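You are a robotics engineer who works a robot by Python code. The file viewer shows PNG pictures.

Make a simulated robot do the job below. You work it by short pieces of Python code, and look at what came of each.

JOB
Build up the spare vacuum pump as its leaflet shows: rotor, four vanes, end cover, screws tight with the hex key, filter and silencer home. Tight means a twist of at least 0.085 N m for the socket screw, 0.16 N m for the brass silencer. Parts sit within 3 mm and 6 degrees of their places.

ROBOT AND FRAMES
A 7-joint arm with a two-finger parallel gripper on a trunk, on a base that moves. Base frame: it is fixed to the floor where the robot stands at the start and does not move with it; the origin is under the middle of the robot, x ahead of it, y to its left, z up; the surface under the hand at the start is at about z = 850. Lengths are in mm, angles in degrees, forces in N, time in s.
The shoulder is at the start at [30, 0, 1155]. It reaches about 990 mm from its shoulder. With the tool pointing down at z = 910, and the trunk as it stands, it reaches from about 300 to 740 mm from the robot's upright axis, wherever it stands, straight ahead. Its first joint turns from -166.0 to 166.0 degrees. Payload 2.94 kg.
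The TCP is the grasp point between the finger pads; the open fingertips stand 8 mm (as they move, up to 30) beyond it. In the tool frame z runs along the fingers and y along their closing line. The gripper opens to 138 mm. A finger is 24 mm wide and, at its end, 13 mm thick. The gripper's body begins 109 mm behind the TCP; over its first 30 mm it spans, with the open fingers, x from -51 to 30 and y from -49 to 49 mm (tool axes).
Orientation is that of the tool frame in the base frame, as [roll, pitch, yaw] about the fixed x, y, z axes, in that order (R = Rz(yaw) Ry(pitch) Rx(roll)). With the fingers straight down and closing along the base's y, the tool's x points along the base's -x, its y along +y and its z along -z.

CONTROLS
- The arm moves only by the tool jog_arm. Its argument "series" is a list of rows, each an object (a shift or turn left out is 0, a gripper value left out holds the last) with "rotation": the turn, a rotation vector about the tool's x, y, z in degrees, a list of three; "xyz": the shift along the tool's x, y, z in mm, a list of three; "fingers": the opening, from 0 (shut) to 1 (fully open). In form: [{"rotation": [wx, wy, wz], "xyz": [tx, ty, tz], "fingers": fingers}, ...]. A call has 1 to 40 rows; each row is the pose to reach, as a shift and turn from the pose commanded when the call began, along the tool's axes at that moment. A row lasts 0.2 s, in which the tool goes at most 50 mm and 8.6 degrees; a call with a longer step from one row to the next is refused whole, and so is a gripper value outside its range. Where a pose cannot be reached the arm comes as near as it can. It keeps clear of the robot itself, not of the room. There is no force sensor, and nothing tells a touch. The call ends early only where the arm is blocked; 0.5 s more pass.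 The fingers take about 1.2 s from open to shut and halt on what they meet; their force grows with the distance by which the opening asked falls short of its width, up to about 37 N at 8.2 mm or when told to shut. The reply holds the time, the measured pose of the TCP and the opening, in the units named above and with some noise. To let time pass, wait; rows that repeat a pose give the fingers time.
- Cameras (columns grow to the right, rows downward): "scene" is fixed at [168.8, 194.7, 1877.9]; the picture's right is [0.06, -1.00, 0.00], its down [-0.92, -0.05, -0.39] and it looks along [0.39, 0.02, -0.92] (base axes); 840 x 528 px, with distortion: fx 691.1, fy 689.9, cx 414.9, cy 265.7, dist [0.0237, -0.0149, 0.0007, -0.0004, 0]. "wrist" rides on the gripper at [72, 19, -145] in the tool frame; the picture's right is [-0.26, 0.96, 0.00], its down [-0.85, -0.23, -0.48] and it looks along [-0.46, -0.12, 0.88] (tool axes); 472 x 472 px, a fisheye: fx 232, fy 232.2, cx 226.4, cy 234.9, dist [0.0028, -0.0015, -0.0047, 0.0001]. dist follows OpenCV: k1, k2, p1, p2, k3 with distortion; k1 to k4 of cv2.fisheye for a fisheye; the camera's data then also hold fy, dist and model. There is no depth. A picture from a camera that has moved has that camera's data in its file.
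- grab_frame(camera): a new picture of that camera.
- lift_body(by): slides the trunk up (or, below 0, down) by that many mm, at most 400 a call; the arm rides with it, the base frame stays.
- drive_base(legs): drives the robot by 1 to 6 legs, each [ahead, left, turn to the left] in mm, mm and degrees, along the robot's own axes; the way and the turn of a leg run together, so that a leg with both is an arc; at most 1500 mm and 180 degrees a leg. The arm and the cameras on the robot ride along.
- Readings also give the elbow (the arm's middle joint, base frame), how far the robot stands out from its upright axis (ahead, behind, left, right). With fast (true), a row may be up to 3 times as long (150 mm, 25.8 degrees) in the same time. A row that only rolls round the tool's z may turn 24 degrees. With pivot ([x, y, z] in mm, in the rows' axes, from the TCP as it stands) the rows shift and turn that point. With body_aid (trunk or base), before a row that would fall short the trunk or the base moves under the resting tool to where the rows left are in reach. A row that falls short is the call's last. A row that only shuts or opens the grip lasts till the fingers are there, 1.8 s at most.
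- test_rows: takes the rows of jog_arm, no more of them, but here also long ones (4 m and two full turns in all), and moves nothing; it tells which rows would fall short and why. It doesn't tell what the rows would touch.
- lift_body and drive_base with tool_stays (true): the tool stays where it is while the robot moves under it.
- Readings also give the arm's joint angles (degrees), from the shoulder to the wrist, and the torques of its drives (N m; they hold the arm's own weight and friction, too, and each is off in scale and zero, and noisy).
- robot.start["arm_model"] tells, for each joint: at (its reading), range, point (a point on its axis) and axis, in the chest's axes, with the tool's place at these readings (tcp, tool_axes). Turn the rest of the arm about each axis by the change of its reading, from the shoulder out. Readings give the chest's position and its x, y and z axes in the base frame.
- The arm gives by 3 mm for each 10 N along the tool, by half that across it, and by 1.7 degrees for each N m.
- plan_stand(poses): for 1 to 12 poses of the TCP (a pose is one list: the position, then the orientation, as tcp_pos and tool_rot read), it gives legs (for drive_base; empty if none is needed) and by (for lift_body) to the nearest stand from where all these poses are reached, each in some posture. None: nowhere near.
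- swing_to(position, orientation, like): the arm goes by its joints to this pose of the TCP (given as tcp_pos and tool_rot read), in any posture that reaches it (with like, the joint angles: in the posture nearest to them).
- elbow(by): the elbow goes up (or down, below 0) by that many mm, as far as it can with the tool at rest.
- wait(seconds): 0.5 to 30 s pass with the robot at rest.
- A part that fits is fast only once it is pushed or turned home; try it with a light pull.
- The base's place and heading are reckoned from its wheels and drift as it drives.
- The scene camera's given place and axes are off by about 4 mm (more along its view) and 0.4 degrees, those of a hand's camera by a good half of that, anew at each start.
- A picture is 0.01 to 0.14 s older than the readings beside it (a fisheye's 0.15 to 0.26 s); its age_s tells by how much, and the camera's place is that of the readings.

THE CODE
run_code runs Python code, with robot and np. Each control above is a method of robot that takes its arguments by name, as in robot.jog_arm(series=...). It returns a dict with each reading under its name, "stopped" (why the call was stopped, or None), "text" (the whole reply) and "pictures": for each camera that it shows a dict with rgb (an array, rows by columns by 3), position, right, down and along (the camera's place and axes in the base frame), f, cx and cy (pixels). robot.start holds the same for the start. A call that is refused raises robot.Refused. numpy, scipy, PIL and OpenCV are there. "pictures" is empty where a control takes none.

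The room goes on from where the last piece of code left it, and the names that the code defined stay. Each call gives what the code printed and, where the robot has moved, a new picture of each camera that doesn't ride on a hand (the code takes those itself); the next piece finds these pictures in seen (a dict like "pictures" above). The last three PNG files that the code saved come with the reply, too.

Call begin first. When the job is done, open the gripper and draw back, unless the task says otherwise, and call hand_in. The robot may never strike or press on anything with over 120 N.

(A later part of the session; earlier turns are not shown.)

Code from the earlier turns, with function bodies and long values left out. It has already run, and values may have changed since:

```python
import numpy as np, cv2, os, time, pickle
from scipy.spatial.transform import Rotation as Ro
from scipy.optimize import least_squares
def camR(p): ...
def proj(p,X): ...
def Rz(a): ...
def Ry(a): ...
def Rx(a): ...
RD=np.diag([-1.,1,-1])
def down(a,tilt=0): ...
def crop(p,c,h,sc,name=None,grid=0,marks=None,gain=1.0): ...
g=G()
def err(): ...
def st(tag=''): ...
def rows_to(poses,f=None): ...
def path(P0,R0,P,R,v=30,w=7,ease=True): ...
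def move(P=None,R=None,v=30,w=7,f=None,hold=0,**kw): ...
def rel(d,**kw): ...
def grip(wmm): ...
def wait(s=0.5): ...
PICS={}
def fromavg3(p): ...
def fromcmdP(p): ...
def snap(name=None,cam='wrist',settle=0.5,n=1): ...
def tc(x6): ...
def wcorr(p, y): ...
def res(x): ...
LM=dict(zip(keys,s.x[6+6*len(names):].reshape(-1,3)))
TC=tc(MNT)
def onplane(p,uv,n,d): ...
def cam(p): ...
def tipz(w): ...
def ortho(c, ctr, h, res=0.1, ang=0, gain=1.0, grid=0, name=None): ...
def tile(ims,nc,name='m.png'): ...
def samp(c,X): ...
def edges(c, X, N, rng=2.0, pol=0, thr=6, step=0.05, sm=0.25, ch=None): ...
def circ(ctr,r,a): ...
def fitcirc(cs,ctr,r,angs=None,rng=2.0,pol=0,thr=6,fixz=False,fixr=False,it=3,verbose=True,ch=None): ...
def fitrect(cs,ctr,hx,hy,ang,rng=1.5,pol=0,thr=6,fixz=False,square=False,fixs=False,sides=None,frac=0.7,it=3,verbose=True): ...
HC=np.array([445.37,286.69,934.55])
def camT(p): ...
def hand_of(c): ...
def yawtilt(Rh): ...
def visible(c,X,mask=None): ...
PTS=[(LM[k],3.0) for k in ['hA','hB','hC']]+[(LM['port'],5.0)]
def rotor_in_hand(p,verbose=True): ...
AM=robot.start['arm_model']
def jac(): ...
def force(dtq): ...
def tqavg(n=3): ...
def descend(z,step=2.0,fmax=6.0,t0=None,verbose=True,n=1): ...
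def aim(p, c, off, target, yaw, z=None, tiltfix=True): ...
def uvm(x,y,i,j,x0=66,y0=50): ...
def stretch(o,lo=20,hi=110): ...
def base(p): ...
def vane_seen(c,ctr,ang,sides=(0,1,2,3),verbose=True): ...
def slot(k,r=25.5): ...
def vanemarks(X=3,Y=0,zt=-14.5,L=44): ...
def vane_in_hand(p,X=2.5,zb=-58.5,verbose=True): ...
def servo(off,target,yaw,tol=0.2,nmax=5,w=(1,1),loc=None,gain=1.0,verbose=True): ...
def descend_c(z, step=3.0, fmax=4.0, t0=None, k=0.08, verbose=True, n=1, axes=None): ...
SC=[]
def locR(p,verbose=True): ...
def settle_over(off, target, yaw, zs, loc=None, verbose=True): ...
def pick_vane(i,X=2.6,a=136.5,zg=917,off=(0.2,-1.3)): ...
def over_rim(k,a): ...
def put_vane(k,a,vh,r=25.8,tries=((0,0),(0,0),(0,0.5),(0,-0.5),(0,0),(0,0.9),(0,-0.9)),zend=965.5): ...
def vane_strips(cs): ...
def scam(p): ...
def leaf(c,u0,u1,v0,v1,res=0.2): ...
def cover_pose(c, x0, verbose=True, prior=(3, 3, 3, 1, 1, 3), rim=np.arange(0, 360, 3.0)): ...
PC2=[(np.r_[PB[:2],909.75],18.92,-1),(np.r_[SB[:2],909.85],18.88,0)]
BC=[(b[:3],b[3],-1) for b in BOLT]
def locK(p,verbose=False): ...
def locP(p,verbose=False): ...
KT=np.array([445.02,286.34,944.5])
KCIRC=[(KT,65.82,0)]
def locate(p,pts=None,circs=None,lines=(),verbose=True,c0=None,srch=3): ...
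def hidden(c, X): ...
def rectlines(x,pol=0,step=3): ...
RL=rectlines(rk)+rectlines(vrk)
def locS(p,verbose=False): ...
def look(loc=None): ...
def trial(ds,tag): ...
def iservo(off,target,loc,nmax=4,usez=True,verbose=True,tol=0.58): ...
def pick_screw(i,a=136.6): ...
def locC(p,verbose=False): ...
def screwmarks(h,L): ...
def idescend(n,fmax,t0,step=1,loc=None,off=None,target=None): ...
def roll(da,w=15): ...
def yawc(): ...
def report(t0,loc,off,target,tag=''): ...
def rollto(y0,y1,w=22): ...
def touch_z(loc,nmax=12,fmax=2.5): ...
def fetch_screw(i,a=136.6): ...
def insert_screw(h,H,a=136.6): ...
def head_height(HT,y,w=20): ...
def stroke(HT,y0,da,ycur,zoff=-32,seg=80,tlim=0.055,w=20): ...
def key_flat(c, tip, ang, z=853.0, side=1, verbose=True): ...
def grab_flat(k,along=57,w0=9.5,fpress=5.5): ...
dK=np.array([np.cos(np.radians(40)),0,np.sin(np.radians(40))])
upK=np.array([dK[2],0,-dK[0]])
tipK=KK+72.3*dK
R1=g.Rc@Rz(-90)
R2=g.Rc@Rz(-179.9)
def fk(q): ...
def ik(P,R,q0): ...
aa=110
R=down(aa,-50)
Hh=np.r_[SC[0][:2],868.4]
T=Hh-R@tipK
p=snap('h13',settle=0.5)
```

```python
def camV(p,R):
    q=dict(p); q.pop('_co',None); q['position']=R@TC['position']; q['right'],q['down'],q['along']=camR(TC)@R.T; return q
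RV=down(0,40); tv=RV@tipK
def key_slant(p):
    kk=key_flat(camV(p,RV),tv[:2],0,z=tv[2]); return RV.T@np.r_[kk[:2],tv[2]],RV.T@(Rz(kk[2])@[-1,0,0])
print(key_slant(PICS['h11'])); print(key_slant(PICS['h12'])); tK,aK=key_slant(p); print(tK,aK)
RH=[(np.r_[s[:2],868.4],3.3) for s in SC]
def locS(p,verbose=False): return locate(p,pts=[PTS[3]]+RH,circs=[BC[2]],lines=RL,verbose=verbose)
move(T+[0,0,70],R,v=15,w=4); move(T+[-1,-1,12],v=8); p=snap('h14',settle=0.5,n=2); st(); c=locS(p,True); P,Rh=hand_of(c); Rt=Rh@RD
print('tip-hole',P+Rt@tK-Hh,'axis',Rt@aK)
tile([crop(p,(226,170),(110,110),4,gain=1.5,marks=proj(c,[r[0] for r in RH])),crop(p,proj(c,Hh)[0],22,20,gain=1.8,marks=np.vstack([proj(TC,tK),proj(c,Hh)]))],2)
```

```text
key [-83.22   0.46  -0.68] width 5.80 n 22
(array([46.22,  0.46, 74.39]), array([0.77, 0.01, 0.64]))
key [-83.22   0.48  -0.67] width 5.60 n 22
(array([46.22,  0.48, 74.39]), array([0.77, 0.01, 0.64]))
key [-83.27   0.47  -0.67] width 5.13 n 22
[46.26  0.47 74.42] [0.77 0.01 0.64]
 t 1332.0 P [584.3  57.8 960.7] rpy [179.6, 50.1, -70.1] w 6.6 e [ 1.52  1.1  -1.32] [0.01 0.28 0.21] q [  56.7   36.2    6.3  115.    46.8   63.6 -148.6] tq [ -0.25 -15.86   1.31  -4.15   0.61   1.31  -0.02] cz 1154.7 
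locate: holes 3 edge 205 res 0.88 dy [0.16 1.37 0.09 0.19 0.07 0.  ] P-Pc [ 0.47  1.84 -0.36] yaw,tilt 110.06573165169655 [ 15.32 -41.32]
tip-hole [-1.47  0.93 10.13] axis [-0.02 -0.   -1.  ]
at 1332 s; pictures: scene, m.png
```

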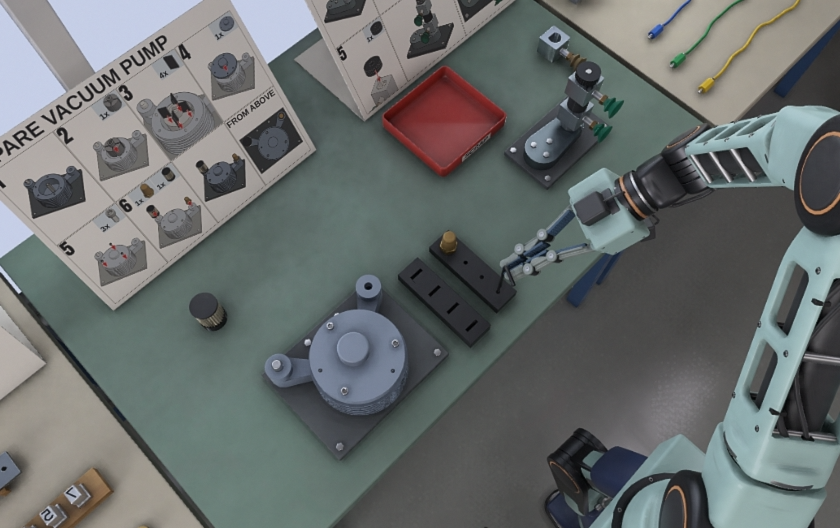

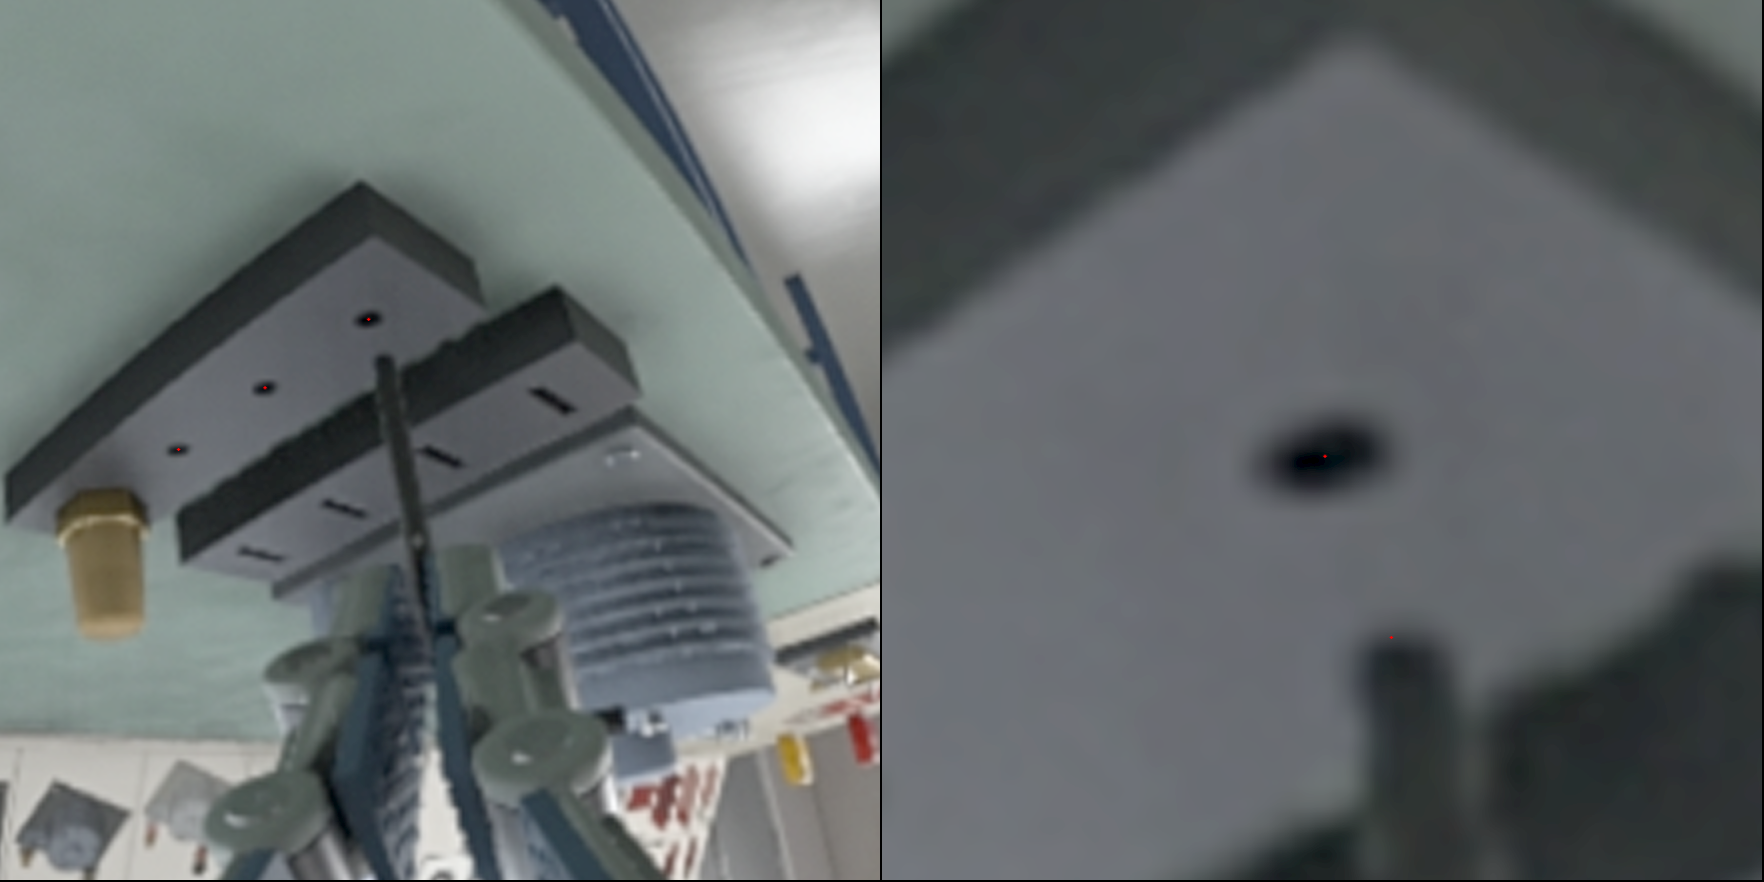

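```python
tK=np.array([45.0,0.75,73.3]); koff2=RD@tK
ax=Rt@aK; dR=Ro.from_rotvec(np.cross(ax,[0,0,-1.])).as_matrix(); tipw=g.Pc+g.Rc@tK; Rn=dR@g.Rc; move(tipw-Rn@tK,Rn,v=3)
p,c,e=iservo(koff2,Hh+[0,0,3],locS); t0=tqavg(3); p1=snap('h15',settle=0,n=2)
hit=idescend(7,1.5,t0,loc=locS,off=koff2,target=Hh); p2=snap('h16',settle=0,n=2)
tile([crop(q,proj(locS(q),Hh)[0],22,20,gain=1.8,marks=np.vstack([proj(TC,tK),proj(locS(q),Hh)])) for q in (p1,p2)],2)
```

```text
servo e [-1.33  1.    8.5 ] yaw 110.62 tilt [ 14.74 -41.25]
  servo e [-0.32 -0.22  0.02] yaw 110.46 tilt [ 14.67 -41.37]
  z 952.2 F [-0.01  0.15 -0.1 ] [-0.41 -0.51  1.61]
  z 951.2 F [ 0.07  0.21 -0.07] [-0.34 -0.5   0.63]
  z 950.2 F [-0.28  0.18  0.53] [-0.48 -0.44 -0.3 ]
  z 949.2 F [-0.11  0.36 -0.14] [-0.44 -0.55 -1.26]
  z 948.2 F [-0.28  0.44  0.17] [ 0.24  0.35 -2.86]
  z 947.2 F [ 0.14 -0.07  0.27] [ 0.5  -0.31 -3.47]
  z 946.2 F [ 0.06  0.25 -0.06] [ 0.4   0.07 -4.73]
at 1345 s; pictures: scene, m.png
```

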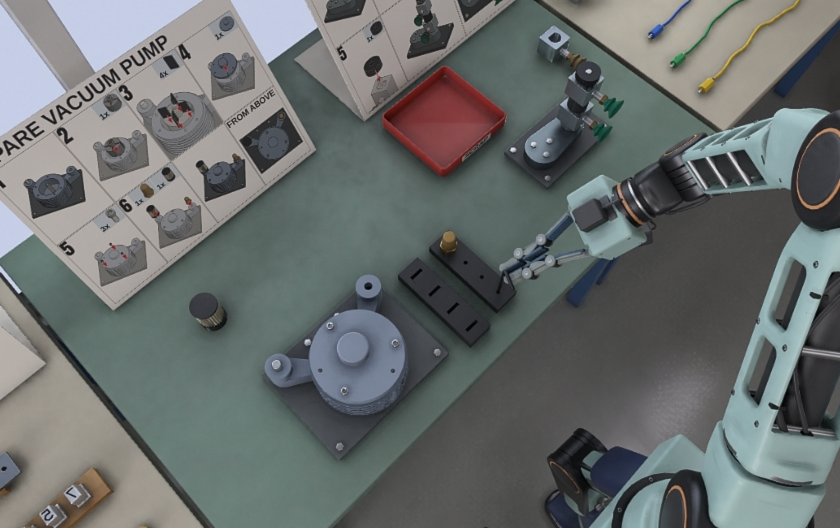

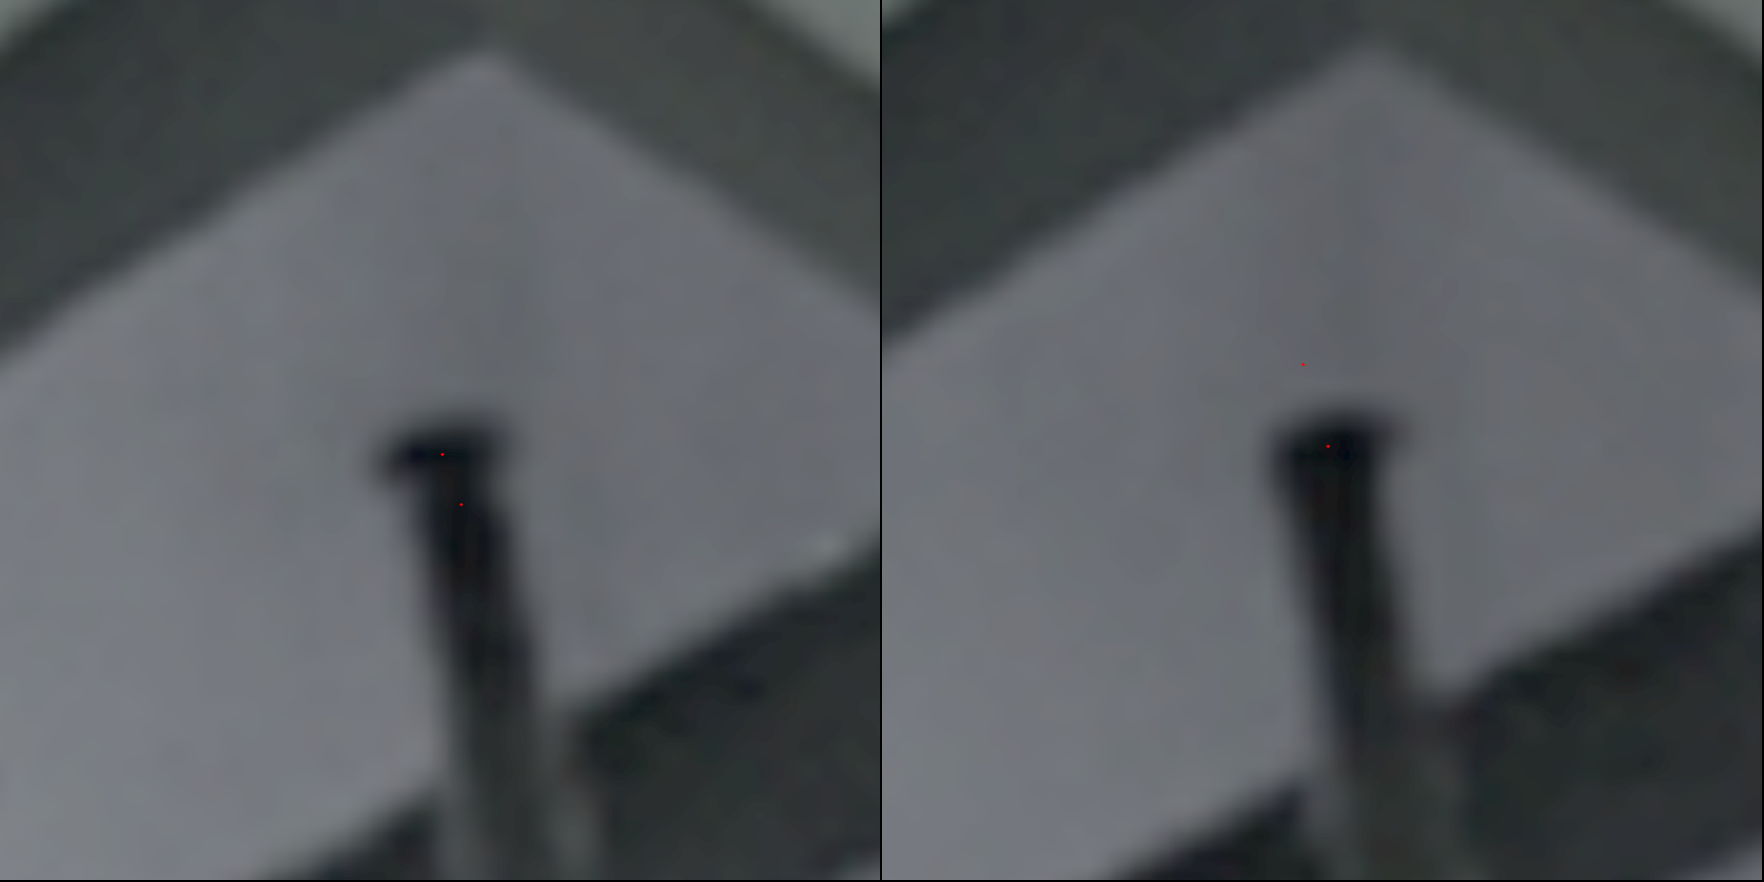

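```python
hit=idescend(4,1.5,t0,step=2,loc=locS,off=koff2,target=Hh)
if not hit: hit=idescend(8,1.2,t0,loc=locS,off=koff2,target=Hh)
KSTAND=(g.Pc.copy(),g.Rc.copy(),g.q.copy()); p1=snap('h17',settle=0)
grip(11); wait(0.5); grip(20); move(g.Pc-35*g.Rc[:,2],v=5); grip(50); p2=snap('h18',settle=0.5,n=2)
tile([crop(q,(226,190),(90,110),4.5,gain=1.5) for q in (p1,p2)],2)
```

```text
z 944.2 F [ 0.11  0.12 -0.21] [ 0.27  0.14 -6.41]
  z 942.2 F [0.27 0.12 0.01] [ 0.34  0.08 -8.41]
  z 940.2 F [-0.23  0.53 -0.12] [ -0.02  -0.48 -10.75]
  z 938.2 F [ 0.23 -0.09  0.04] [  0.01  -0.81 -12.23]
  z 937.2 F [0.27 0.16 0.12] [  0.06  -0.7  -13.26]
  z 936.2 F [0.26 0.   0.22] [  0.1   -0.77 -13.17]
  z 935.2 F [ 0.38  0.18 -0.1 ] [ -0.07  -0.6  -14.92]
  z 934.2 F [0.28 0.02 0.01] [ -0.12   0.45 -15.95]
  z 933.2 F [ 0.38  0.01 -0.01] [ -0.13   0.46 -17.77]
  z 932.2 F [0.09 0.05 0.95] [ -0.16  -0.21 -18.01]
  z 931.2 F [ 0.25 -0.17  1.41] [ -0.2   -0.16 -18.11]
at 1361 s; pictures: scene, m.png
```

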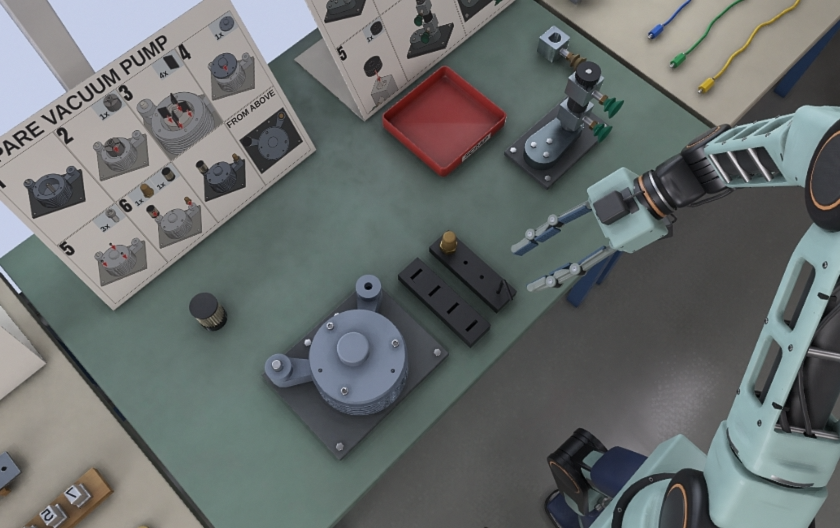

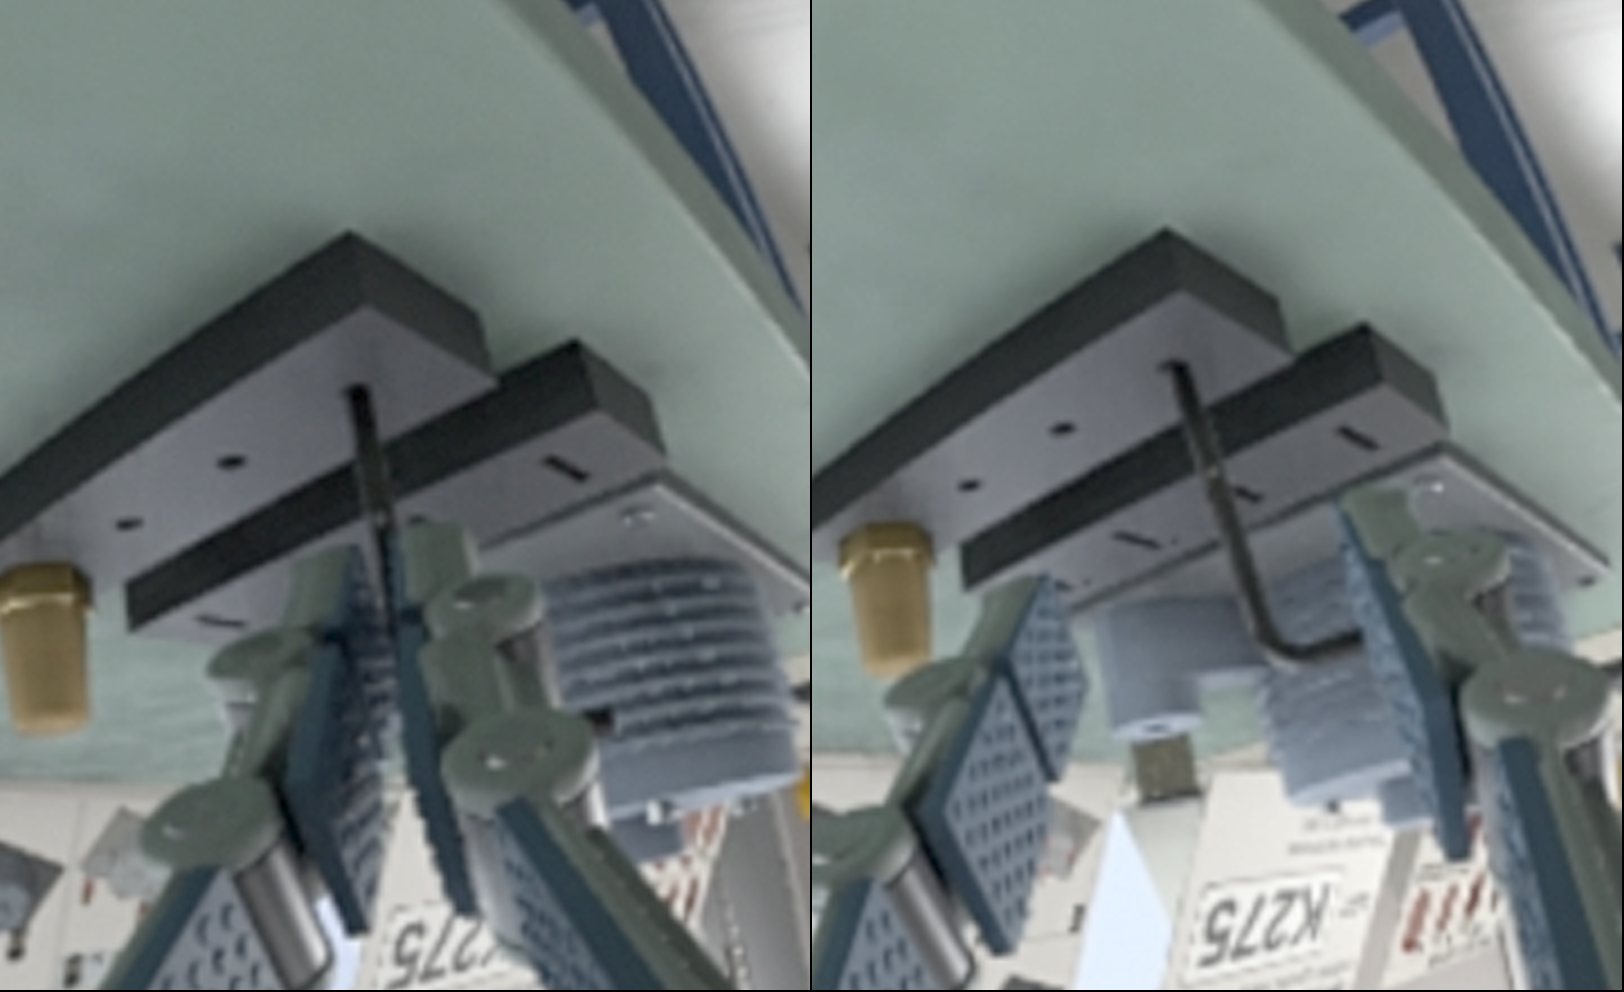

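```python
grip(100); pA=snap('ks0',settle=0.5,n=2)
move(g.Pc+[0,0,110],v=15); move([560,60,1030],down(110),w=5); st()
for n,P,aa in [('ks1',[585,130,985],110),('ks2',[545,85,985],200),('ks3',[600,95,985],20)]:
    move([P[0],P[1],1000],down(aa),w=8); move(P,v=10); snap(n,settle=0.5,n=2)
KS={n:locS(PICS[n],True) for n in ('ks0','ks1','ks2','ks3')}
tile([crop(KS[n],proj(KS[n],[570,82,910])[0],(55,65),4.2,gain=1.6) for n in KS],4)
```

```text
t 1368.7 P [ 563.7   61.3 1029.2] rpy [179.7, 0.0, -69.7] w 100.6 e [ 3.7  1.3 -0.8] [-0.1   0.28  0.3 ] q [ 27.9   9.9   6.9 120.8  -1.3  49.6 -83.3] tq [  0.2  -11.27  -0.2   -7.06   0.09   0.15  -0.07] cz 1154.7 
locate: holes 2 edge 190 res 0.92 dy [-0.25  1.24  0.63  0.13 -0.01 -0.03] P-Pc [0.11 1.27 0.04] yaw,tilt 110.45555389735216 [ 14.59 -41.31]
locate: holes 3 edge 178 res 0.5 dy [ 0.19  1.42 -0.57  0.07  0.01  0.07] P-Pc [ 0.5   1.31 -0.97] yaw,tilt 110.25183593009277 [ 0.26 -0.1 ]
locate: holes 3 edge 192 res 0.49 dy [-0.03  1.26  0.12  0.03  0.03  0.09] P-Pc [ 0.33  0.78 -0.94] yaw,tilt -159.80951200888754 [ 0.04 -0.01]
locate: holes 3 edge 154 res 0.5 dy [ 0.65  0.55 -0.75 -0.02 -0.03  0.13] P-Pc [ 1.26  1.04 -0.96] yaw,tilt 20.22802394644649 [-0.13 -0.21]
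at 1384 s; pictures: scene, m.png
```

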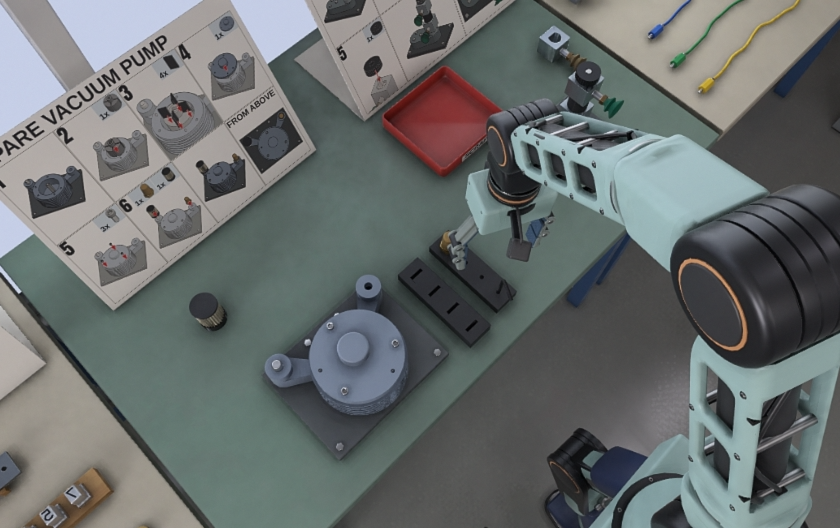

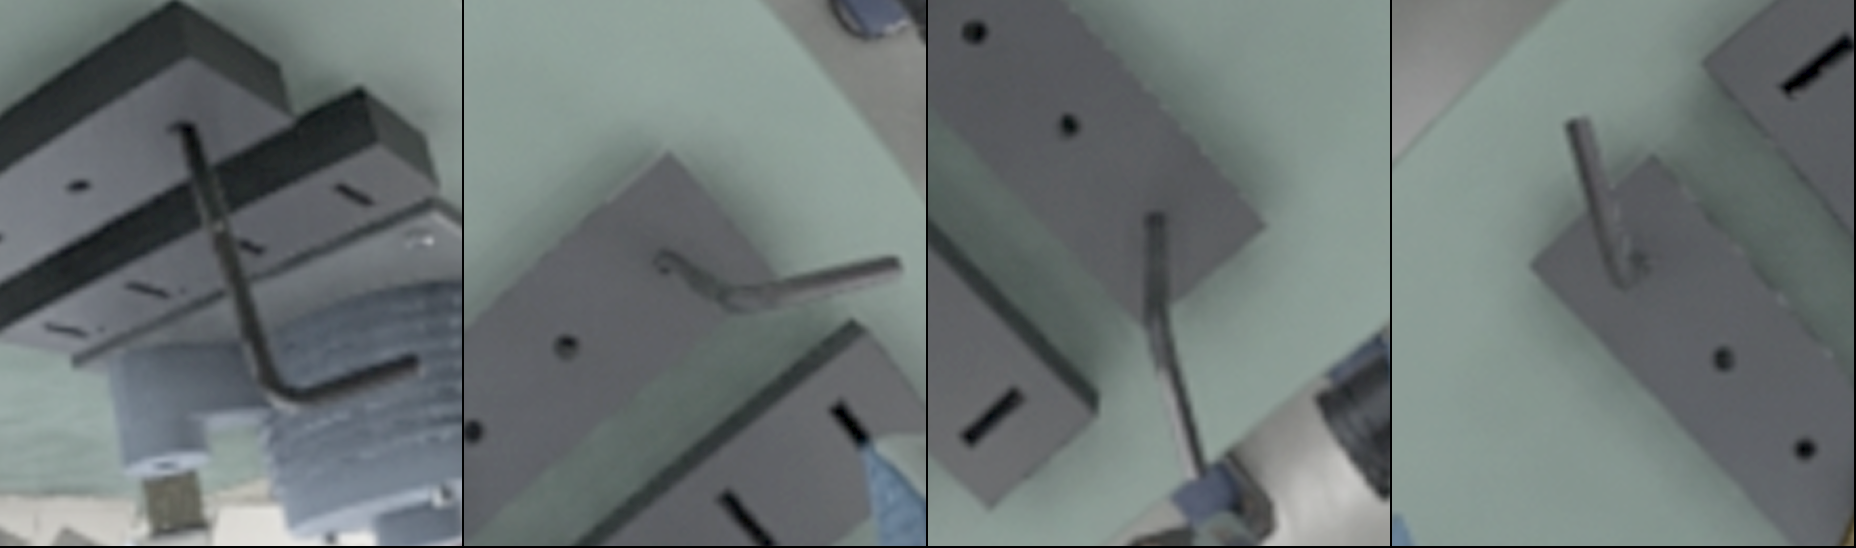

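```python
def keyM(x): return Rz(x[5])@Rx(x[3])@Ry(x[4])     # z along the long arm (up), x along the short arm
def keypts(x):
    M=keyM(x); t=np.arange(22,82,2.); s=np.arange(10,30,2.)
    return np.vstack([x[:3]+np.outer(t,M[:,2]),x[:3]+91*M[:,2]+np.outer(s,M[:,0])]),np.vstack([np.tile(M[:,2],(len(t),1)),np.tile(M[:,0],(len(s),1))]),np.r_[np.zeros(len(t)),np.ones(len(s))]
def midline(c,X,D,rng):
    V=X-c['position']; N=np.cross(D,V); N/=np.linalg.norm(N,axis=1)[:,None]
    E1,o1,m1=edges(c,X+2.7*N,N,rng,0,4); E2,o2,m2=edges(c,X-2.7*N,-N,rng,0,4); wd=((E1-E2)*N).sum(1); ok=o1&o2&(wd>4.2)&(wd<6.6)&visible(c,X)&~hidden(c,X)
    return (E1+E2)/2,ok
def key_fit(cs,x0,prior=(1.5,1.5,1,5,5,10),verbose=True):
    x0=np.array(x0,float); x=x0.copy()
    for it in range(4):
        X,D,ty=keypts(x); O=[]
        for c in cs:
            E,ok=midline(c,X,D,2.5 if it<2 else 1.3); O.append((c['position'],(E-c['position'])[ok],ty[ok]))
        def res(y):
            M=keyM(y); r=[(y-x0)/np.array(prior)]
            for o,d,ty in O:
                for k,(q,u) in enumerate([(y[:3],M[:,2]),(y[:3]+91*M[:,2],M[:,0])]):
                    dd=d[ty==k]; n=np.cross(u,dd); n/=np.linalg.norm(n,axis=1)[:,None]+1e-12; r.append(n@(o-q)/0.3)
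            return np.concatenate(r)
        s=least_squares(res,x,loss='soft_l1'); x=s.x
    if verbose: print('key',x,[len(o[2]) for o in O],'res',np.median(np.abs(s.fun[6:])).round(2))
    return x
kx=key_fit(list(KS.values()),[575.2,83.6,850.3,0,6,200.5])
M=keyM(kx); print('top',kx[:3]+91*M[:,2],'at rack top',kx[:3]+18*M[:,2]-Hh)
tile([crop(KS[n],proj(KS[n],[570,82,910])[0],(55,65),4.2,gain=1.6,marks=proj(KS[n],np.vstack([keypts(kx)[0][::2],kx[:3]+91*M[:,2]+32*M[:,0]]))) for n in KS],4)
```

```text
key [575.35  83.15 851.37   2.02   5.88 199.85] [30, 36, 38, 31] res 0.65
top [565.5   82.99 941.84] at rack top [-1.05 -0.21  0.87]
at 1384 s; pictures: m.png
```

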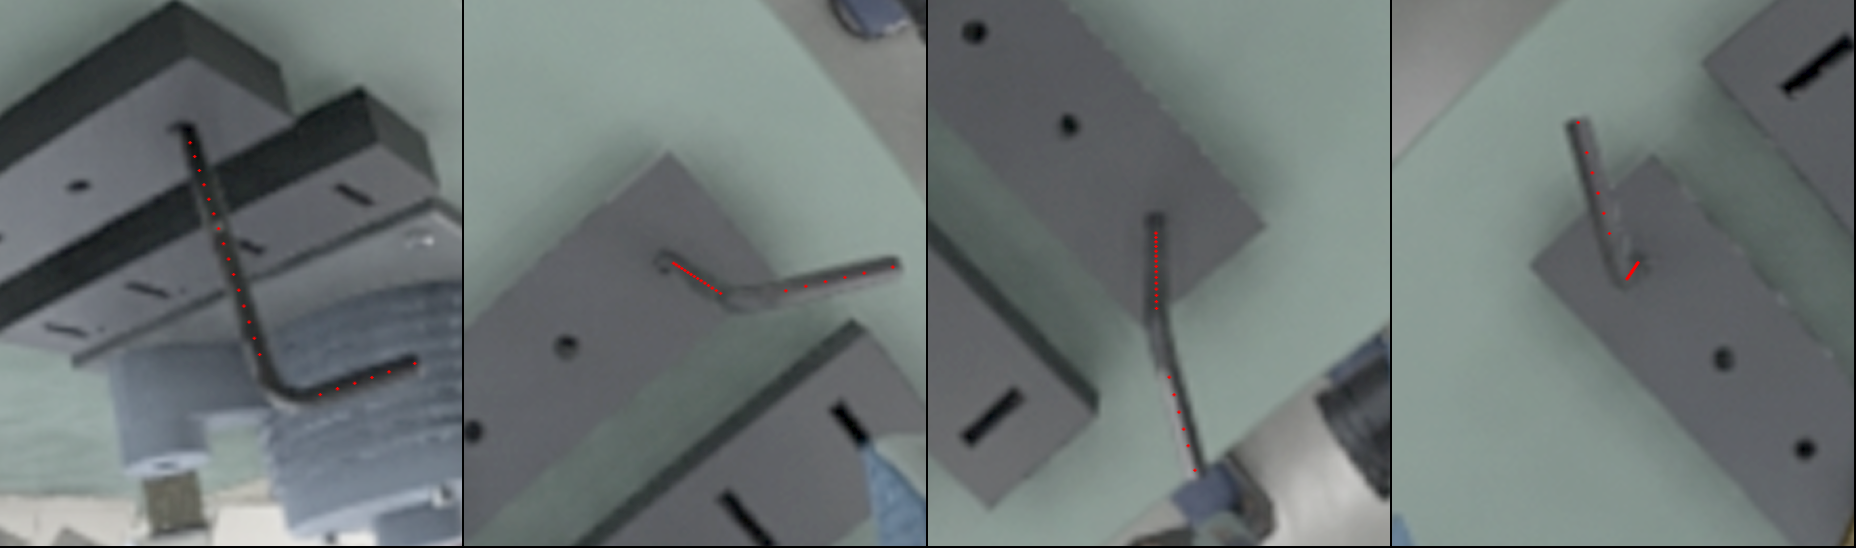

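```python
Rh_=M@Rz(180); R=Rh_@RD; corner=kx[:3]+91*M[:,2]; T=corner+4*M[:,2]
grip(24); move(T+45*M[:,2]-[0.8,1.0,-0.5],R,v=10,w=3); move(T-[0.8,1.0,-0.5],v=5)
p,c,e=iservo([0,0,-4],corner,locS); P,Rh=hand_of(c); print('axis in hand',Rh.T@M[:,2],'tip in hand',Rh.T@(kx[:3]-P))
kk=key_fit([c],kx,prior=(.3,.3,.3,.5,.5,2))
grip(12); t0=tqavg(2); grip(0); print('w',g.w,force(tqavg(1)-t0)); pg=snap('kt0',settle=0,n=2); cg=locS(pg,True); P,Rh=hand_of(cg); TIPG=Rh.T@(kx[:3]-M[:,2]*1.0-P); print('tip in hand',TIPG)
for i in range(4): move(g.Pc+6*M[:,2],v=3); print(force(tqavg(1)-t0))
move(g.Pc+[0,0,30],v=10); move(g.Pc+[60,-60,20],down(19.85),v=15,w=3); p=snap('kt1',settle=0.5,n=3); st()
tile([crop(q,(222,195),(45,55),9,gain=1.5,marks=proj(camT(q),TIPG)) for q in (pg,p)],2)
```

```text
servo e [ 1.15 -0.12  0.42] yaw 20.29 tilt [-6.17 -0.36]
  servo e [0.07 0.87 0.85] yaw 20.38 tilt [-6.14 -0.37]
  servo e [ 0.05 -0.28  0.09] yaw 20.29 tilt [-6.18 -0.3 ]
axis in hand [0. 0. 1.] tip in hand [ -0.03  -0.01 -95.09]
key [575.27  82.96 851.33   1.64   7.38 199.88] [32] res 0.44
w 4.8 [ 0.37 -0.5  -0.94]
locate: holes 1 edge 183 res 0.75 dy [-1.23  0.79  0.42  0.08 -0.09  0.09] P-Pc [3.02 1.68 0.17] yaw,tilt 20.35908181551918 [-6.21 -0.32]
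tip in hand [ -1.13   0.38 -95.54]
[ 2.16 -0.27 -0.3 ]
[ 2.46 -0.02 -0.77]
[-0.11  0.46 -0.19]
[-0.23  0.09  0.17]
 t 1405.9 P [ 623.2   20.6 1019.8] rpy [-179.8, 0.1, -160.2] w 4.8 e [ 2.53 -0.34  0.63] [-0.15 -0.16 -0.05] q [ 18.8  16.6 -12.6 113.9   4.4  49.9  -6.5] tq [ -0.12 -13.52  -0.87  -6.88   0.01   0.03  -0.02] cz 1154.7
at 1406 s; pictures: scene, m.png
```

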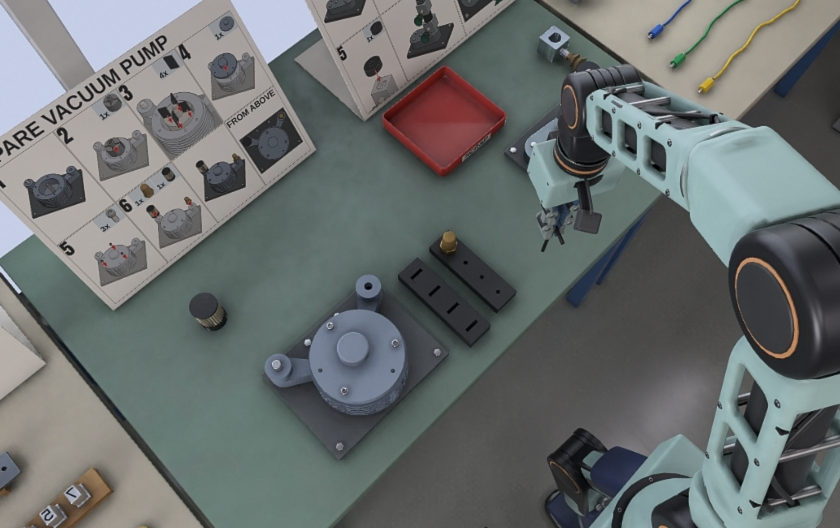

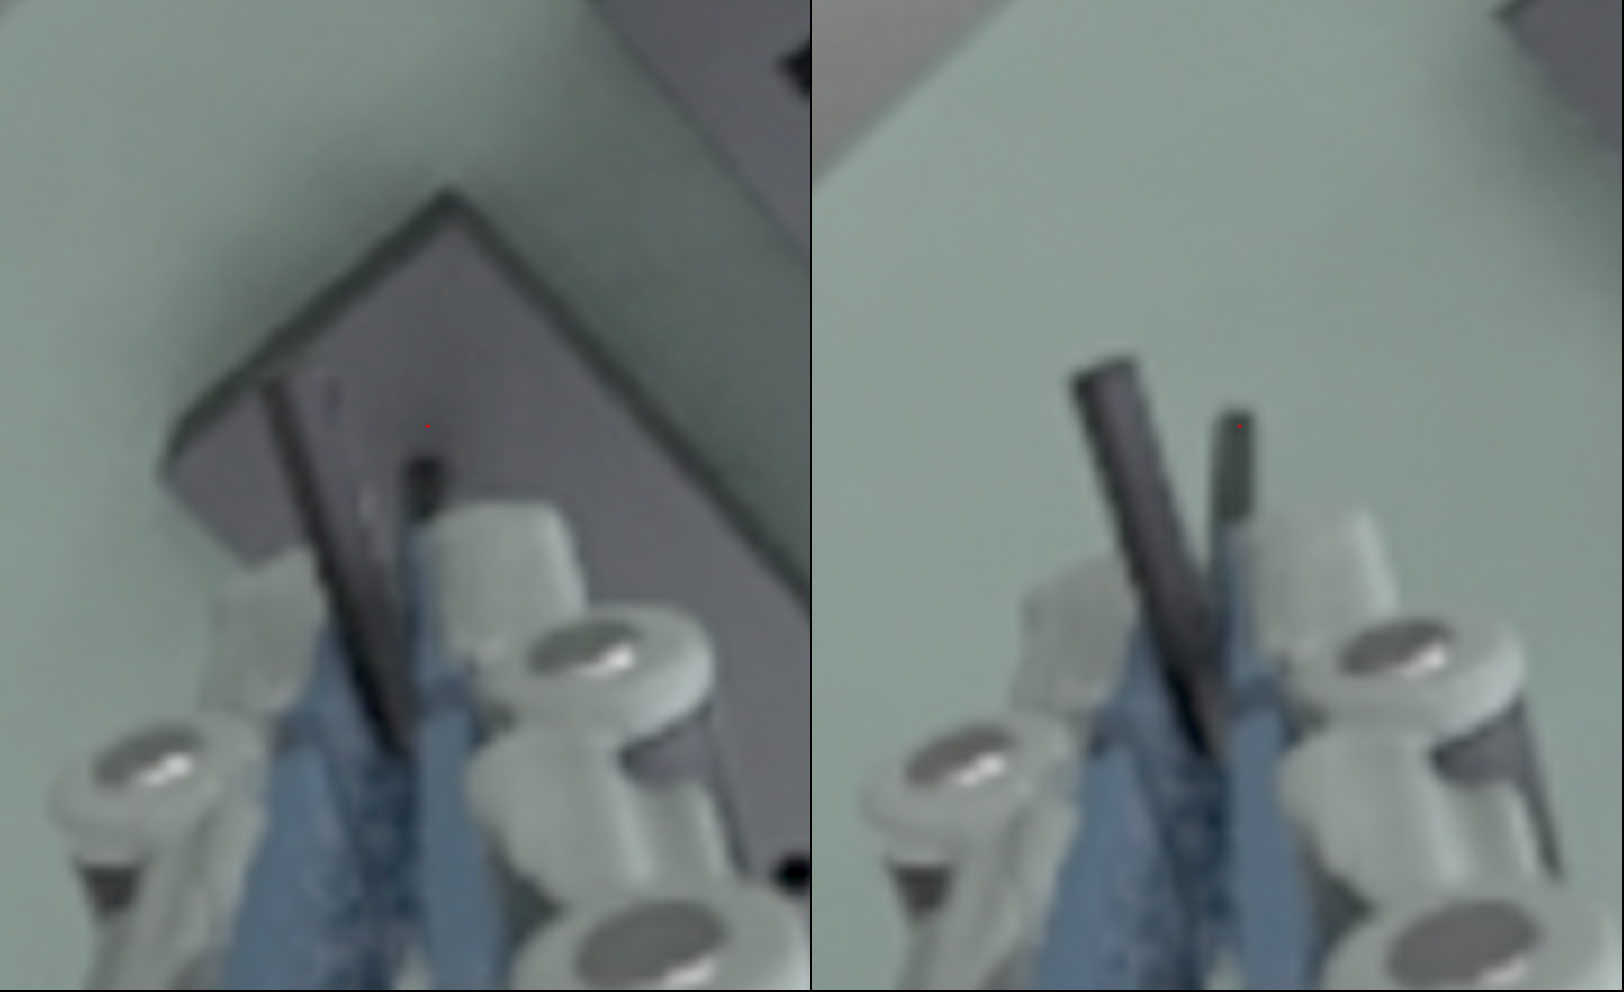

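```python
def key_tip(p,zt,X=-0.8,verbose=True):
    c=camT(p); Y=0.2
    for it in range(2):
        z=np.linspace(zt+4,zt+24,8); Xs=np.c_[X+0*z,Y+0*z,z]; D=np.tile([0,0,1.],(8,1)); E,ok=midline(dict(c,w=200),Xs,D,1.5)
        V=E-c['position']; Q=c['position']+V*((X-c['position'][0])/V[:,0])[:,None]; Y=np.median(Q[:,1]) 
        yy=Y+np.array([-0.4,0.2,0.8]); E,ok2,m=edges(c,np.c_[X-2.6+0*yy,yy,zt+0*yy],np.tile([-1.,0,0],(3,1)),2.5,0,4); X=np.median(E[:,0])+2.6
    if verbose: print('tip',round(X,2),round(Y,2),'Y along',Q[:,1],'contrast',m.round())
    return np.array([X,Y,zt])
key_tip(p,-95.5)
move([g.Pc[0],g.Pc[1],1085]); TP=KT+Rz(-105)@[48,0,0]; move([TP[0],TP[1],1085],down(136.6),w=8); move([TP[0],TP[1],1046],v=8)
p=snap('kt2',settle=0.5,n=3); key_tip(p,-95.5)
t0=tqavg(3); hit=idescend(10,2,t0,loc=locC,off=[0,0,0],target=np.array([0,0,944.5]))
rel([0,0,8],v=3)
crop(p,(222,195),(35,35),12,'m.png',gain=1.3);
```

```text
<string>:3: RuntimeWarning: invalid value encountered in sqrt
<string>:44: RuntimeWarning: invalid value encountered in cast
tip -0.45 -0.59 Y along [-0.63 -0.6  -0.63 -0.6  -0.57 -0.52 -0.49 -0.47] contrast [30. 33. 35.]
tip -0.4 -0.56 Y along [-0.65 -0.65 -0.63 -0.57 -0.55 -0.55 -0.47 -0.44] contrast [32. 36. 38.]
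  z 1045.0 F [ 0.09  0.04 -0.15] [434.38 239.92 100.62]
  z 1044.0 F [ 0.09 -0.1  -0.51] [434.25 240.01  99.38]
  z 1043.0 F [ 0.25 -0.16 -0.12] [434.19 239.96  98.57]
  z 1042.0 F [ 0.08 -0.12  0.36] [434.25 239.93  98.65]
  z 1041.0 F [ 0.05 -0.16 -0.28] [434.34 239.99  97.09]
  z 1040.0 F [ 0.07 -0.03  1.14] [434.26 240.03  96.36]
  z 1039.0 F [ 0.05 -0.14  2.77] [434.31 240.07  96.16]
at 1425 s; pictures: scene, m.png
```

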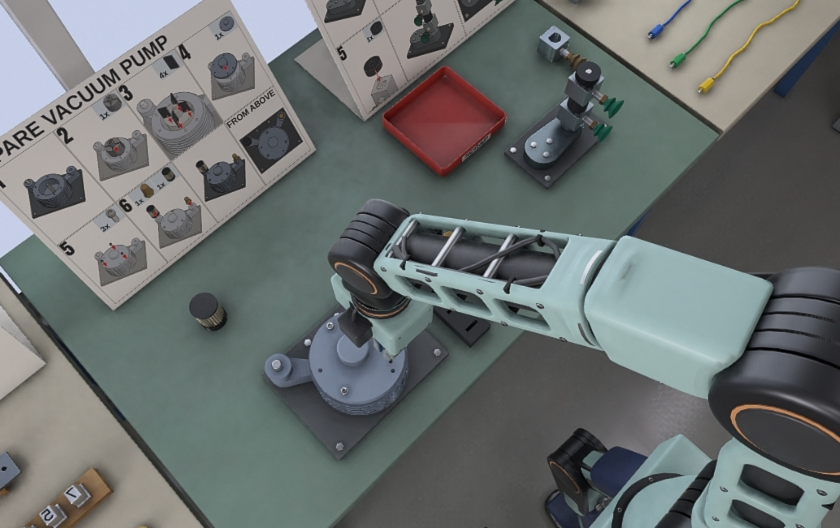

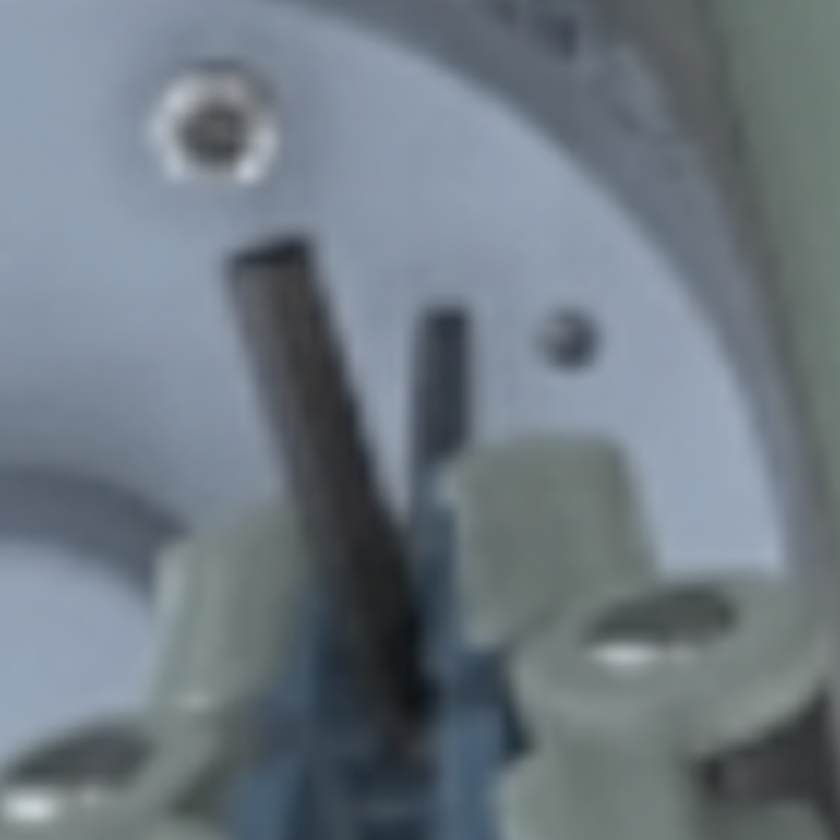

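```python
import warnings; warnings.filterwarnings('ignore')
KOFF=key_tip(p,-96.2)
move([g.Pc[0],g.Pc[1],1075]); KV=[]
for n,aa in [('kw0',200),('kw1',120),('kw2',40),('kw3',-40)]:
    P=HC+Rz(aa)@[55,0,0]; move([P[0],P[1],1075],down(aa),w=8); p=snap(n,settle=0.5,n=3); c=locP(p,True); KV.append(c)
kc=fitcirc(KV,KT,65.82,fixr=True,rng=1.5)
for k in ('hA','hB','hC'):
    x=fitcirc(KV,np.r_[LM[k][:2],951.2],5,pol=0,rng=1.2,angs=np.arange(0,360,10.),fixz=True); print(x[:2]-LM[k][:2])
    x=fitcirc(KV,np.r_[LM[k][:2],951.2],2.7,pol=1,rng=1.2,angs=np.arange(0,360,10.),fixz=True); print(x[:2]-LM[k][:2])
tile([ortho(c,np.r_[LM[k][:2],951.2],8,res=0.05,grid=0) for k in ('hA','hB','hC') for c in KV],4)
```

```text
tip -0.2 -0.64 Y along [-0.73 -0.7  -0.68 -0.65 -0.63 -0.6  -0.55 -0.55] contrast [32. 36. 38.]
locate: holes 1 edge 153 res 0.26 dy [ 0.26  0.26  0.95 -0.02  0.05 -0.06] P-Pc [ 2.71 -1.64 -0.74] yaw,tilt -160.1110298139935 [ 0.11 -0.24]
locate: holes 1 edge 117 res 0.38 dy [ 1.15 -0.97  0.7   0.04  0.03  0.03] P-Pc [ 1.11 -1.38  0.86] yaw,tilt 119.9328790950689 [ 0.26 -0.09]
locate: holes 1 edge 164 res 0.51 dy [ 0.64 -0.28  0.16 -0.01  0.03  0.07] P-Pc [ 1.45 -0.7   0.07] yaw,tilt 40.09541199025475 [ 0.05 -0.01]
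locate: holes 1 edge 177 res 0.5 dy [ 1.01  0.36  0.27 -0.02 -0.04  0.01] P-Pc [ 2.01 -0.09  0.19] yaw,tilt -39.83825623598651 [0.07 0.12]
circle [445.05 286.58 944.81  65.82] n 350 med 0.15
circle [461.03 234.85 951.2    4.87] n 135 med 0.275
[0.   0.62]
circle [460.88 234.96 951.2    2.8 ] n 144 med 0.257
[-0.14  0.73]
circle [392.01 299.62 951.2    5.19] n 142 med 0.244
[-0.11  0.3 ]
circle [392.06 299.69 951.2    3.04] n 144 med 0.226
[-0.07  0.37]
circle [482.88 326.86 951.2    5.02] n 136 med 0.201
[-0.09  0.35]
circle [482.68 326.87 951.2    2.9 ] n 141 med 0.207
[-0.29  0.36]
at 1443 s; pictures: scene, m.png
```

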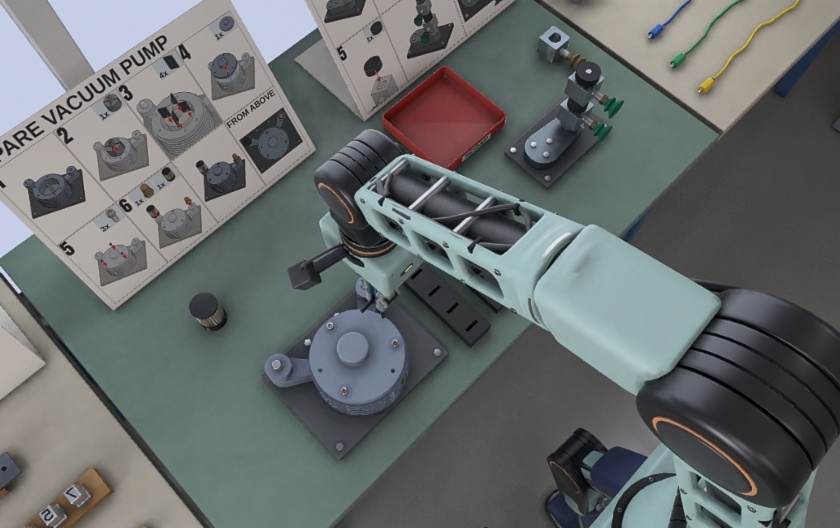

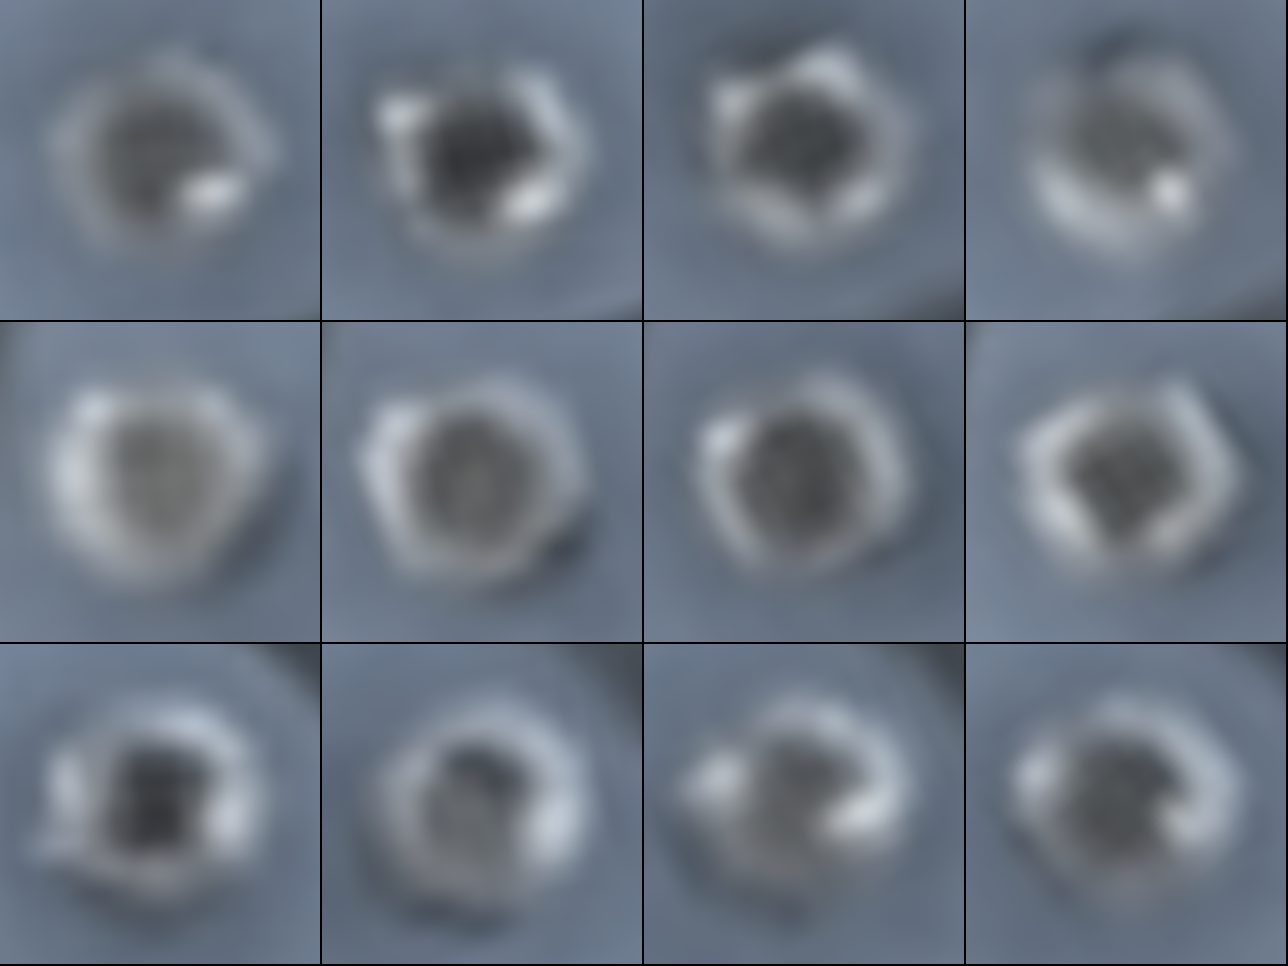

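```python
def locC(p,verbose=False): return locate(p,pts=[PTS[3]],circs=KCIRC+PC2,verbose=verbose)
HD={k:np.r_[LM[k][:2]+[-0.05,0.1],951.15] for k in ('hA','hB','hC')}
def state(t0,H,n=1):
    tq=tqavg(n); F=force(tq-t0); p=snap('t',settle=0); c=locC(p); P,Rh=hand_of(c); e=P+Rh@KOFF-H; return tq,F,e,yawtilt(Rh)
def pr(tag,s): print(tag,'yaw %.1f'%s[3][0],'j7 %.0f'%g.q[6],'T7 %.3f'%s[0][6],'e',s[2],'F',s[1],'tilt',s[3][1])
H=HD['hA']; y=225.
move([H[0],H[1],1075],down(80),w=8); move([H[0],H[1],1075],down(y),w=8); T=H-Rz(y)@KOFF; move([T[0]-1.5,T[1]+1,1054],v=6)
p,c,e=iservo(KOFF,H+[0,0,2],locC,nmax=5); t0=tqavg(4); print(t0)
for i in range(7):
    rel([0,0,-1],v=2); s=state(t0,H); pr('down',s)
    if s[1][2]>1.8: break
crop(snap('ke',settle=0,n=2),(222,190),(25,25),16,'m.png',gain=1.3);
```

```text
servo e [-0.45  0.19  4.86] yaw -135.02 tilt [-0.04 -0.1 ]
  servo e [-0.39  0.46 -0.57] yaw -135.06 tilt [-0.08 -0.11]
[ -0.29 -12.74   0.32  -7.27  -0.    -0.02  -0.01]
down yaw -135.0 j7 -167 T7 -0.020 e [-0.36  1.55  0.16] F [ 0.07  0.03 -0.17] tilt [-0.07 -0.13]
down yaw -135.1 j7 -167 T7 -0.010 e [-0.38  0.37 -0.67] F [-0.04 -0.05  0.55] tilt [-0.05 -0.11]
down yaw -135.1 j7 -167 T7 -0.030 e [-0.8   0.08 -1.22] F [-0.74 -0.9   1.88] tilt [-0.02 -0.01]
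at 1460 s; pictures: scene, m.png
```

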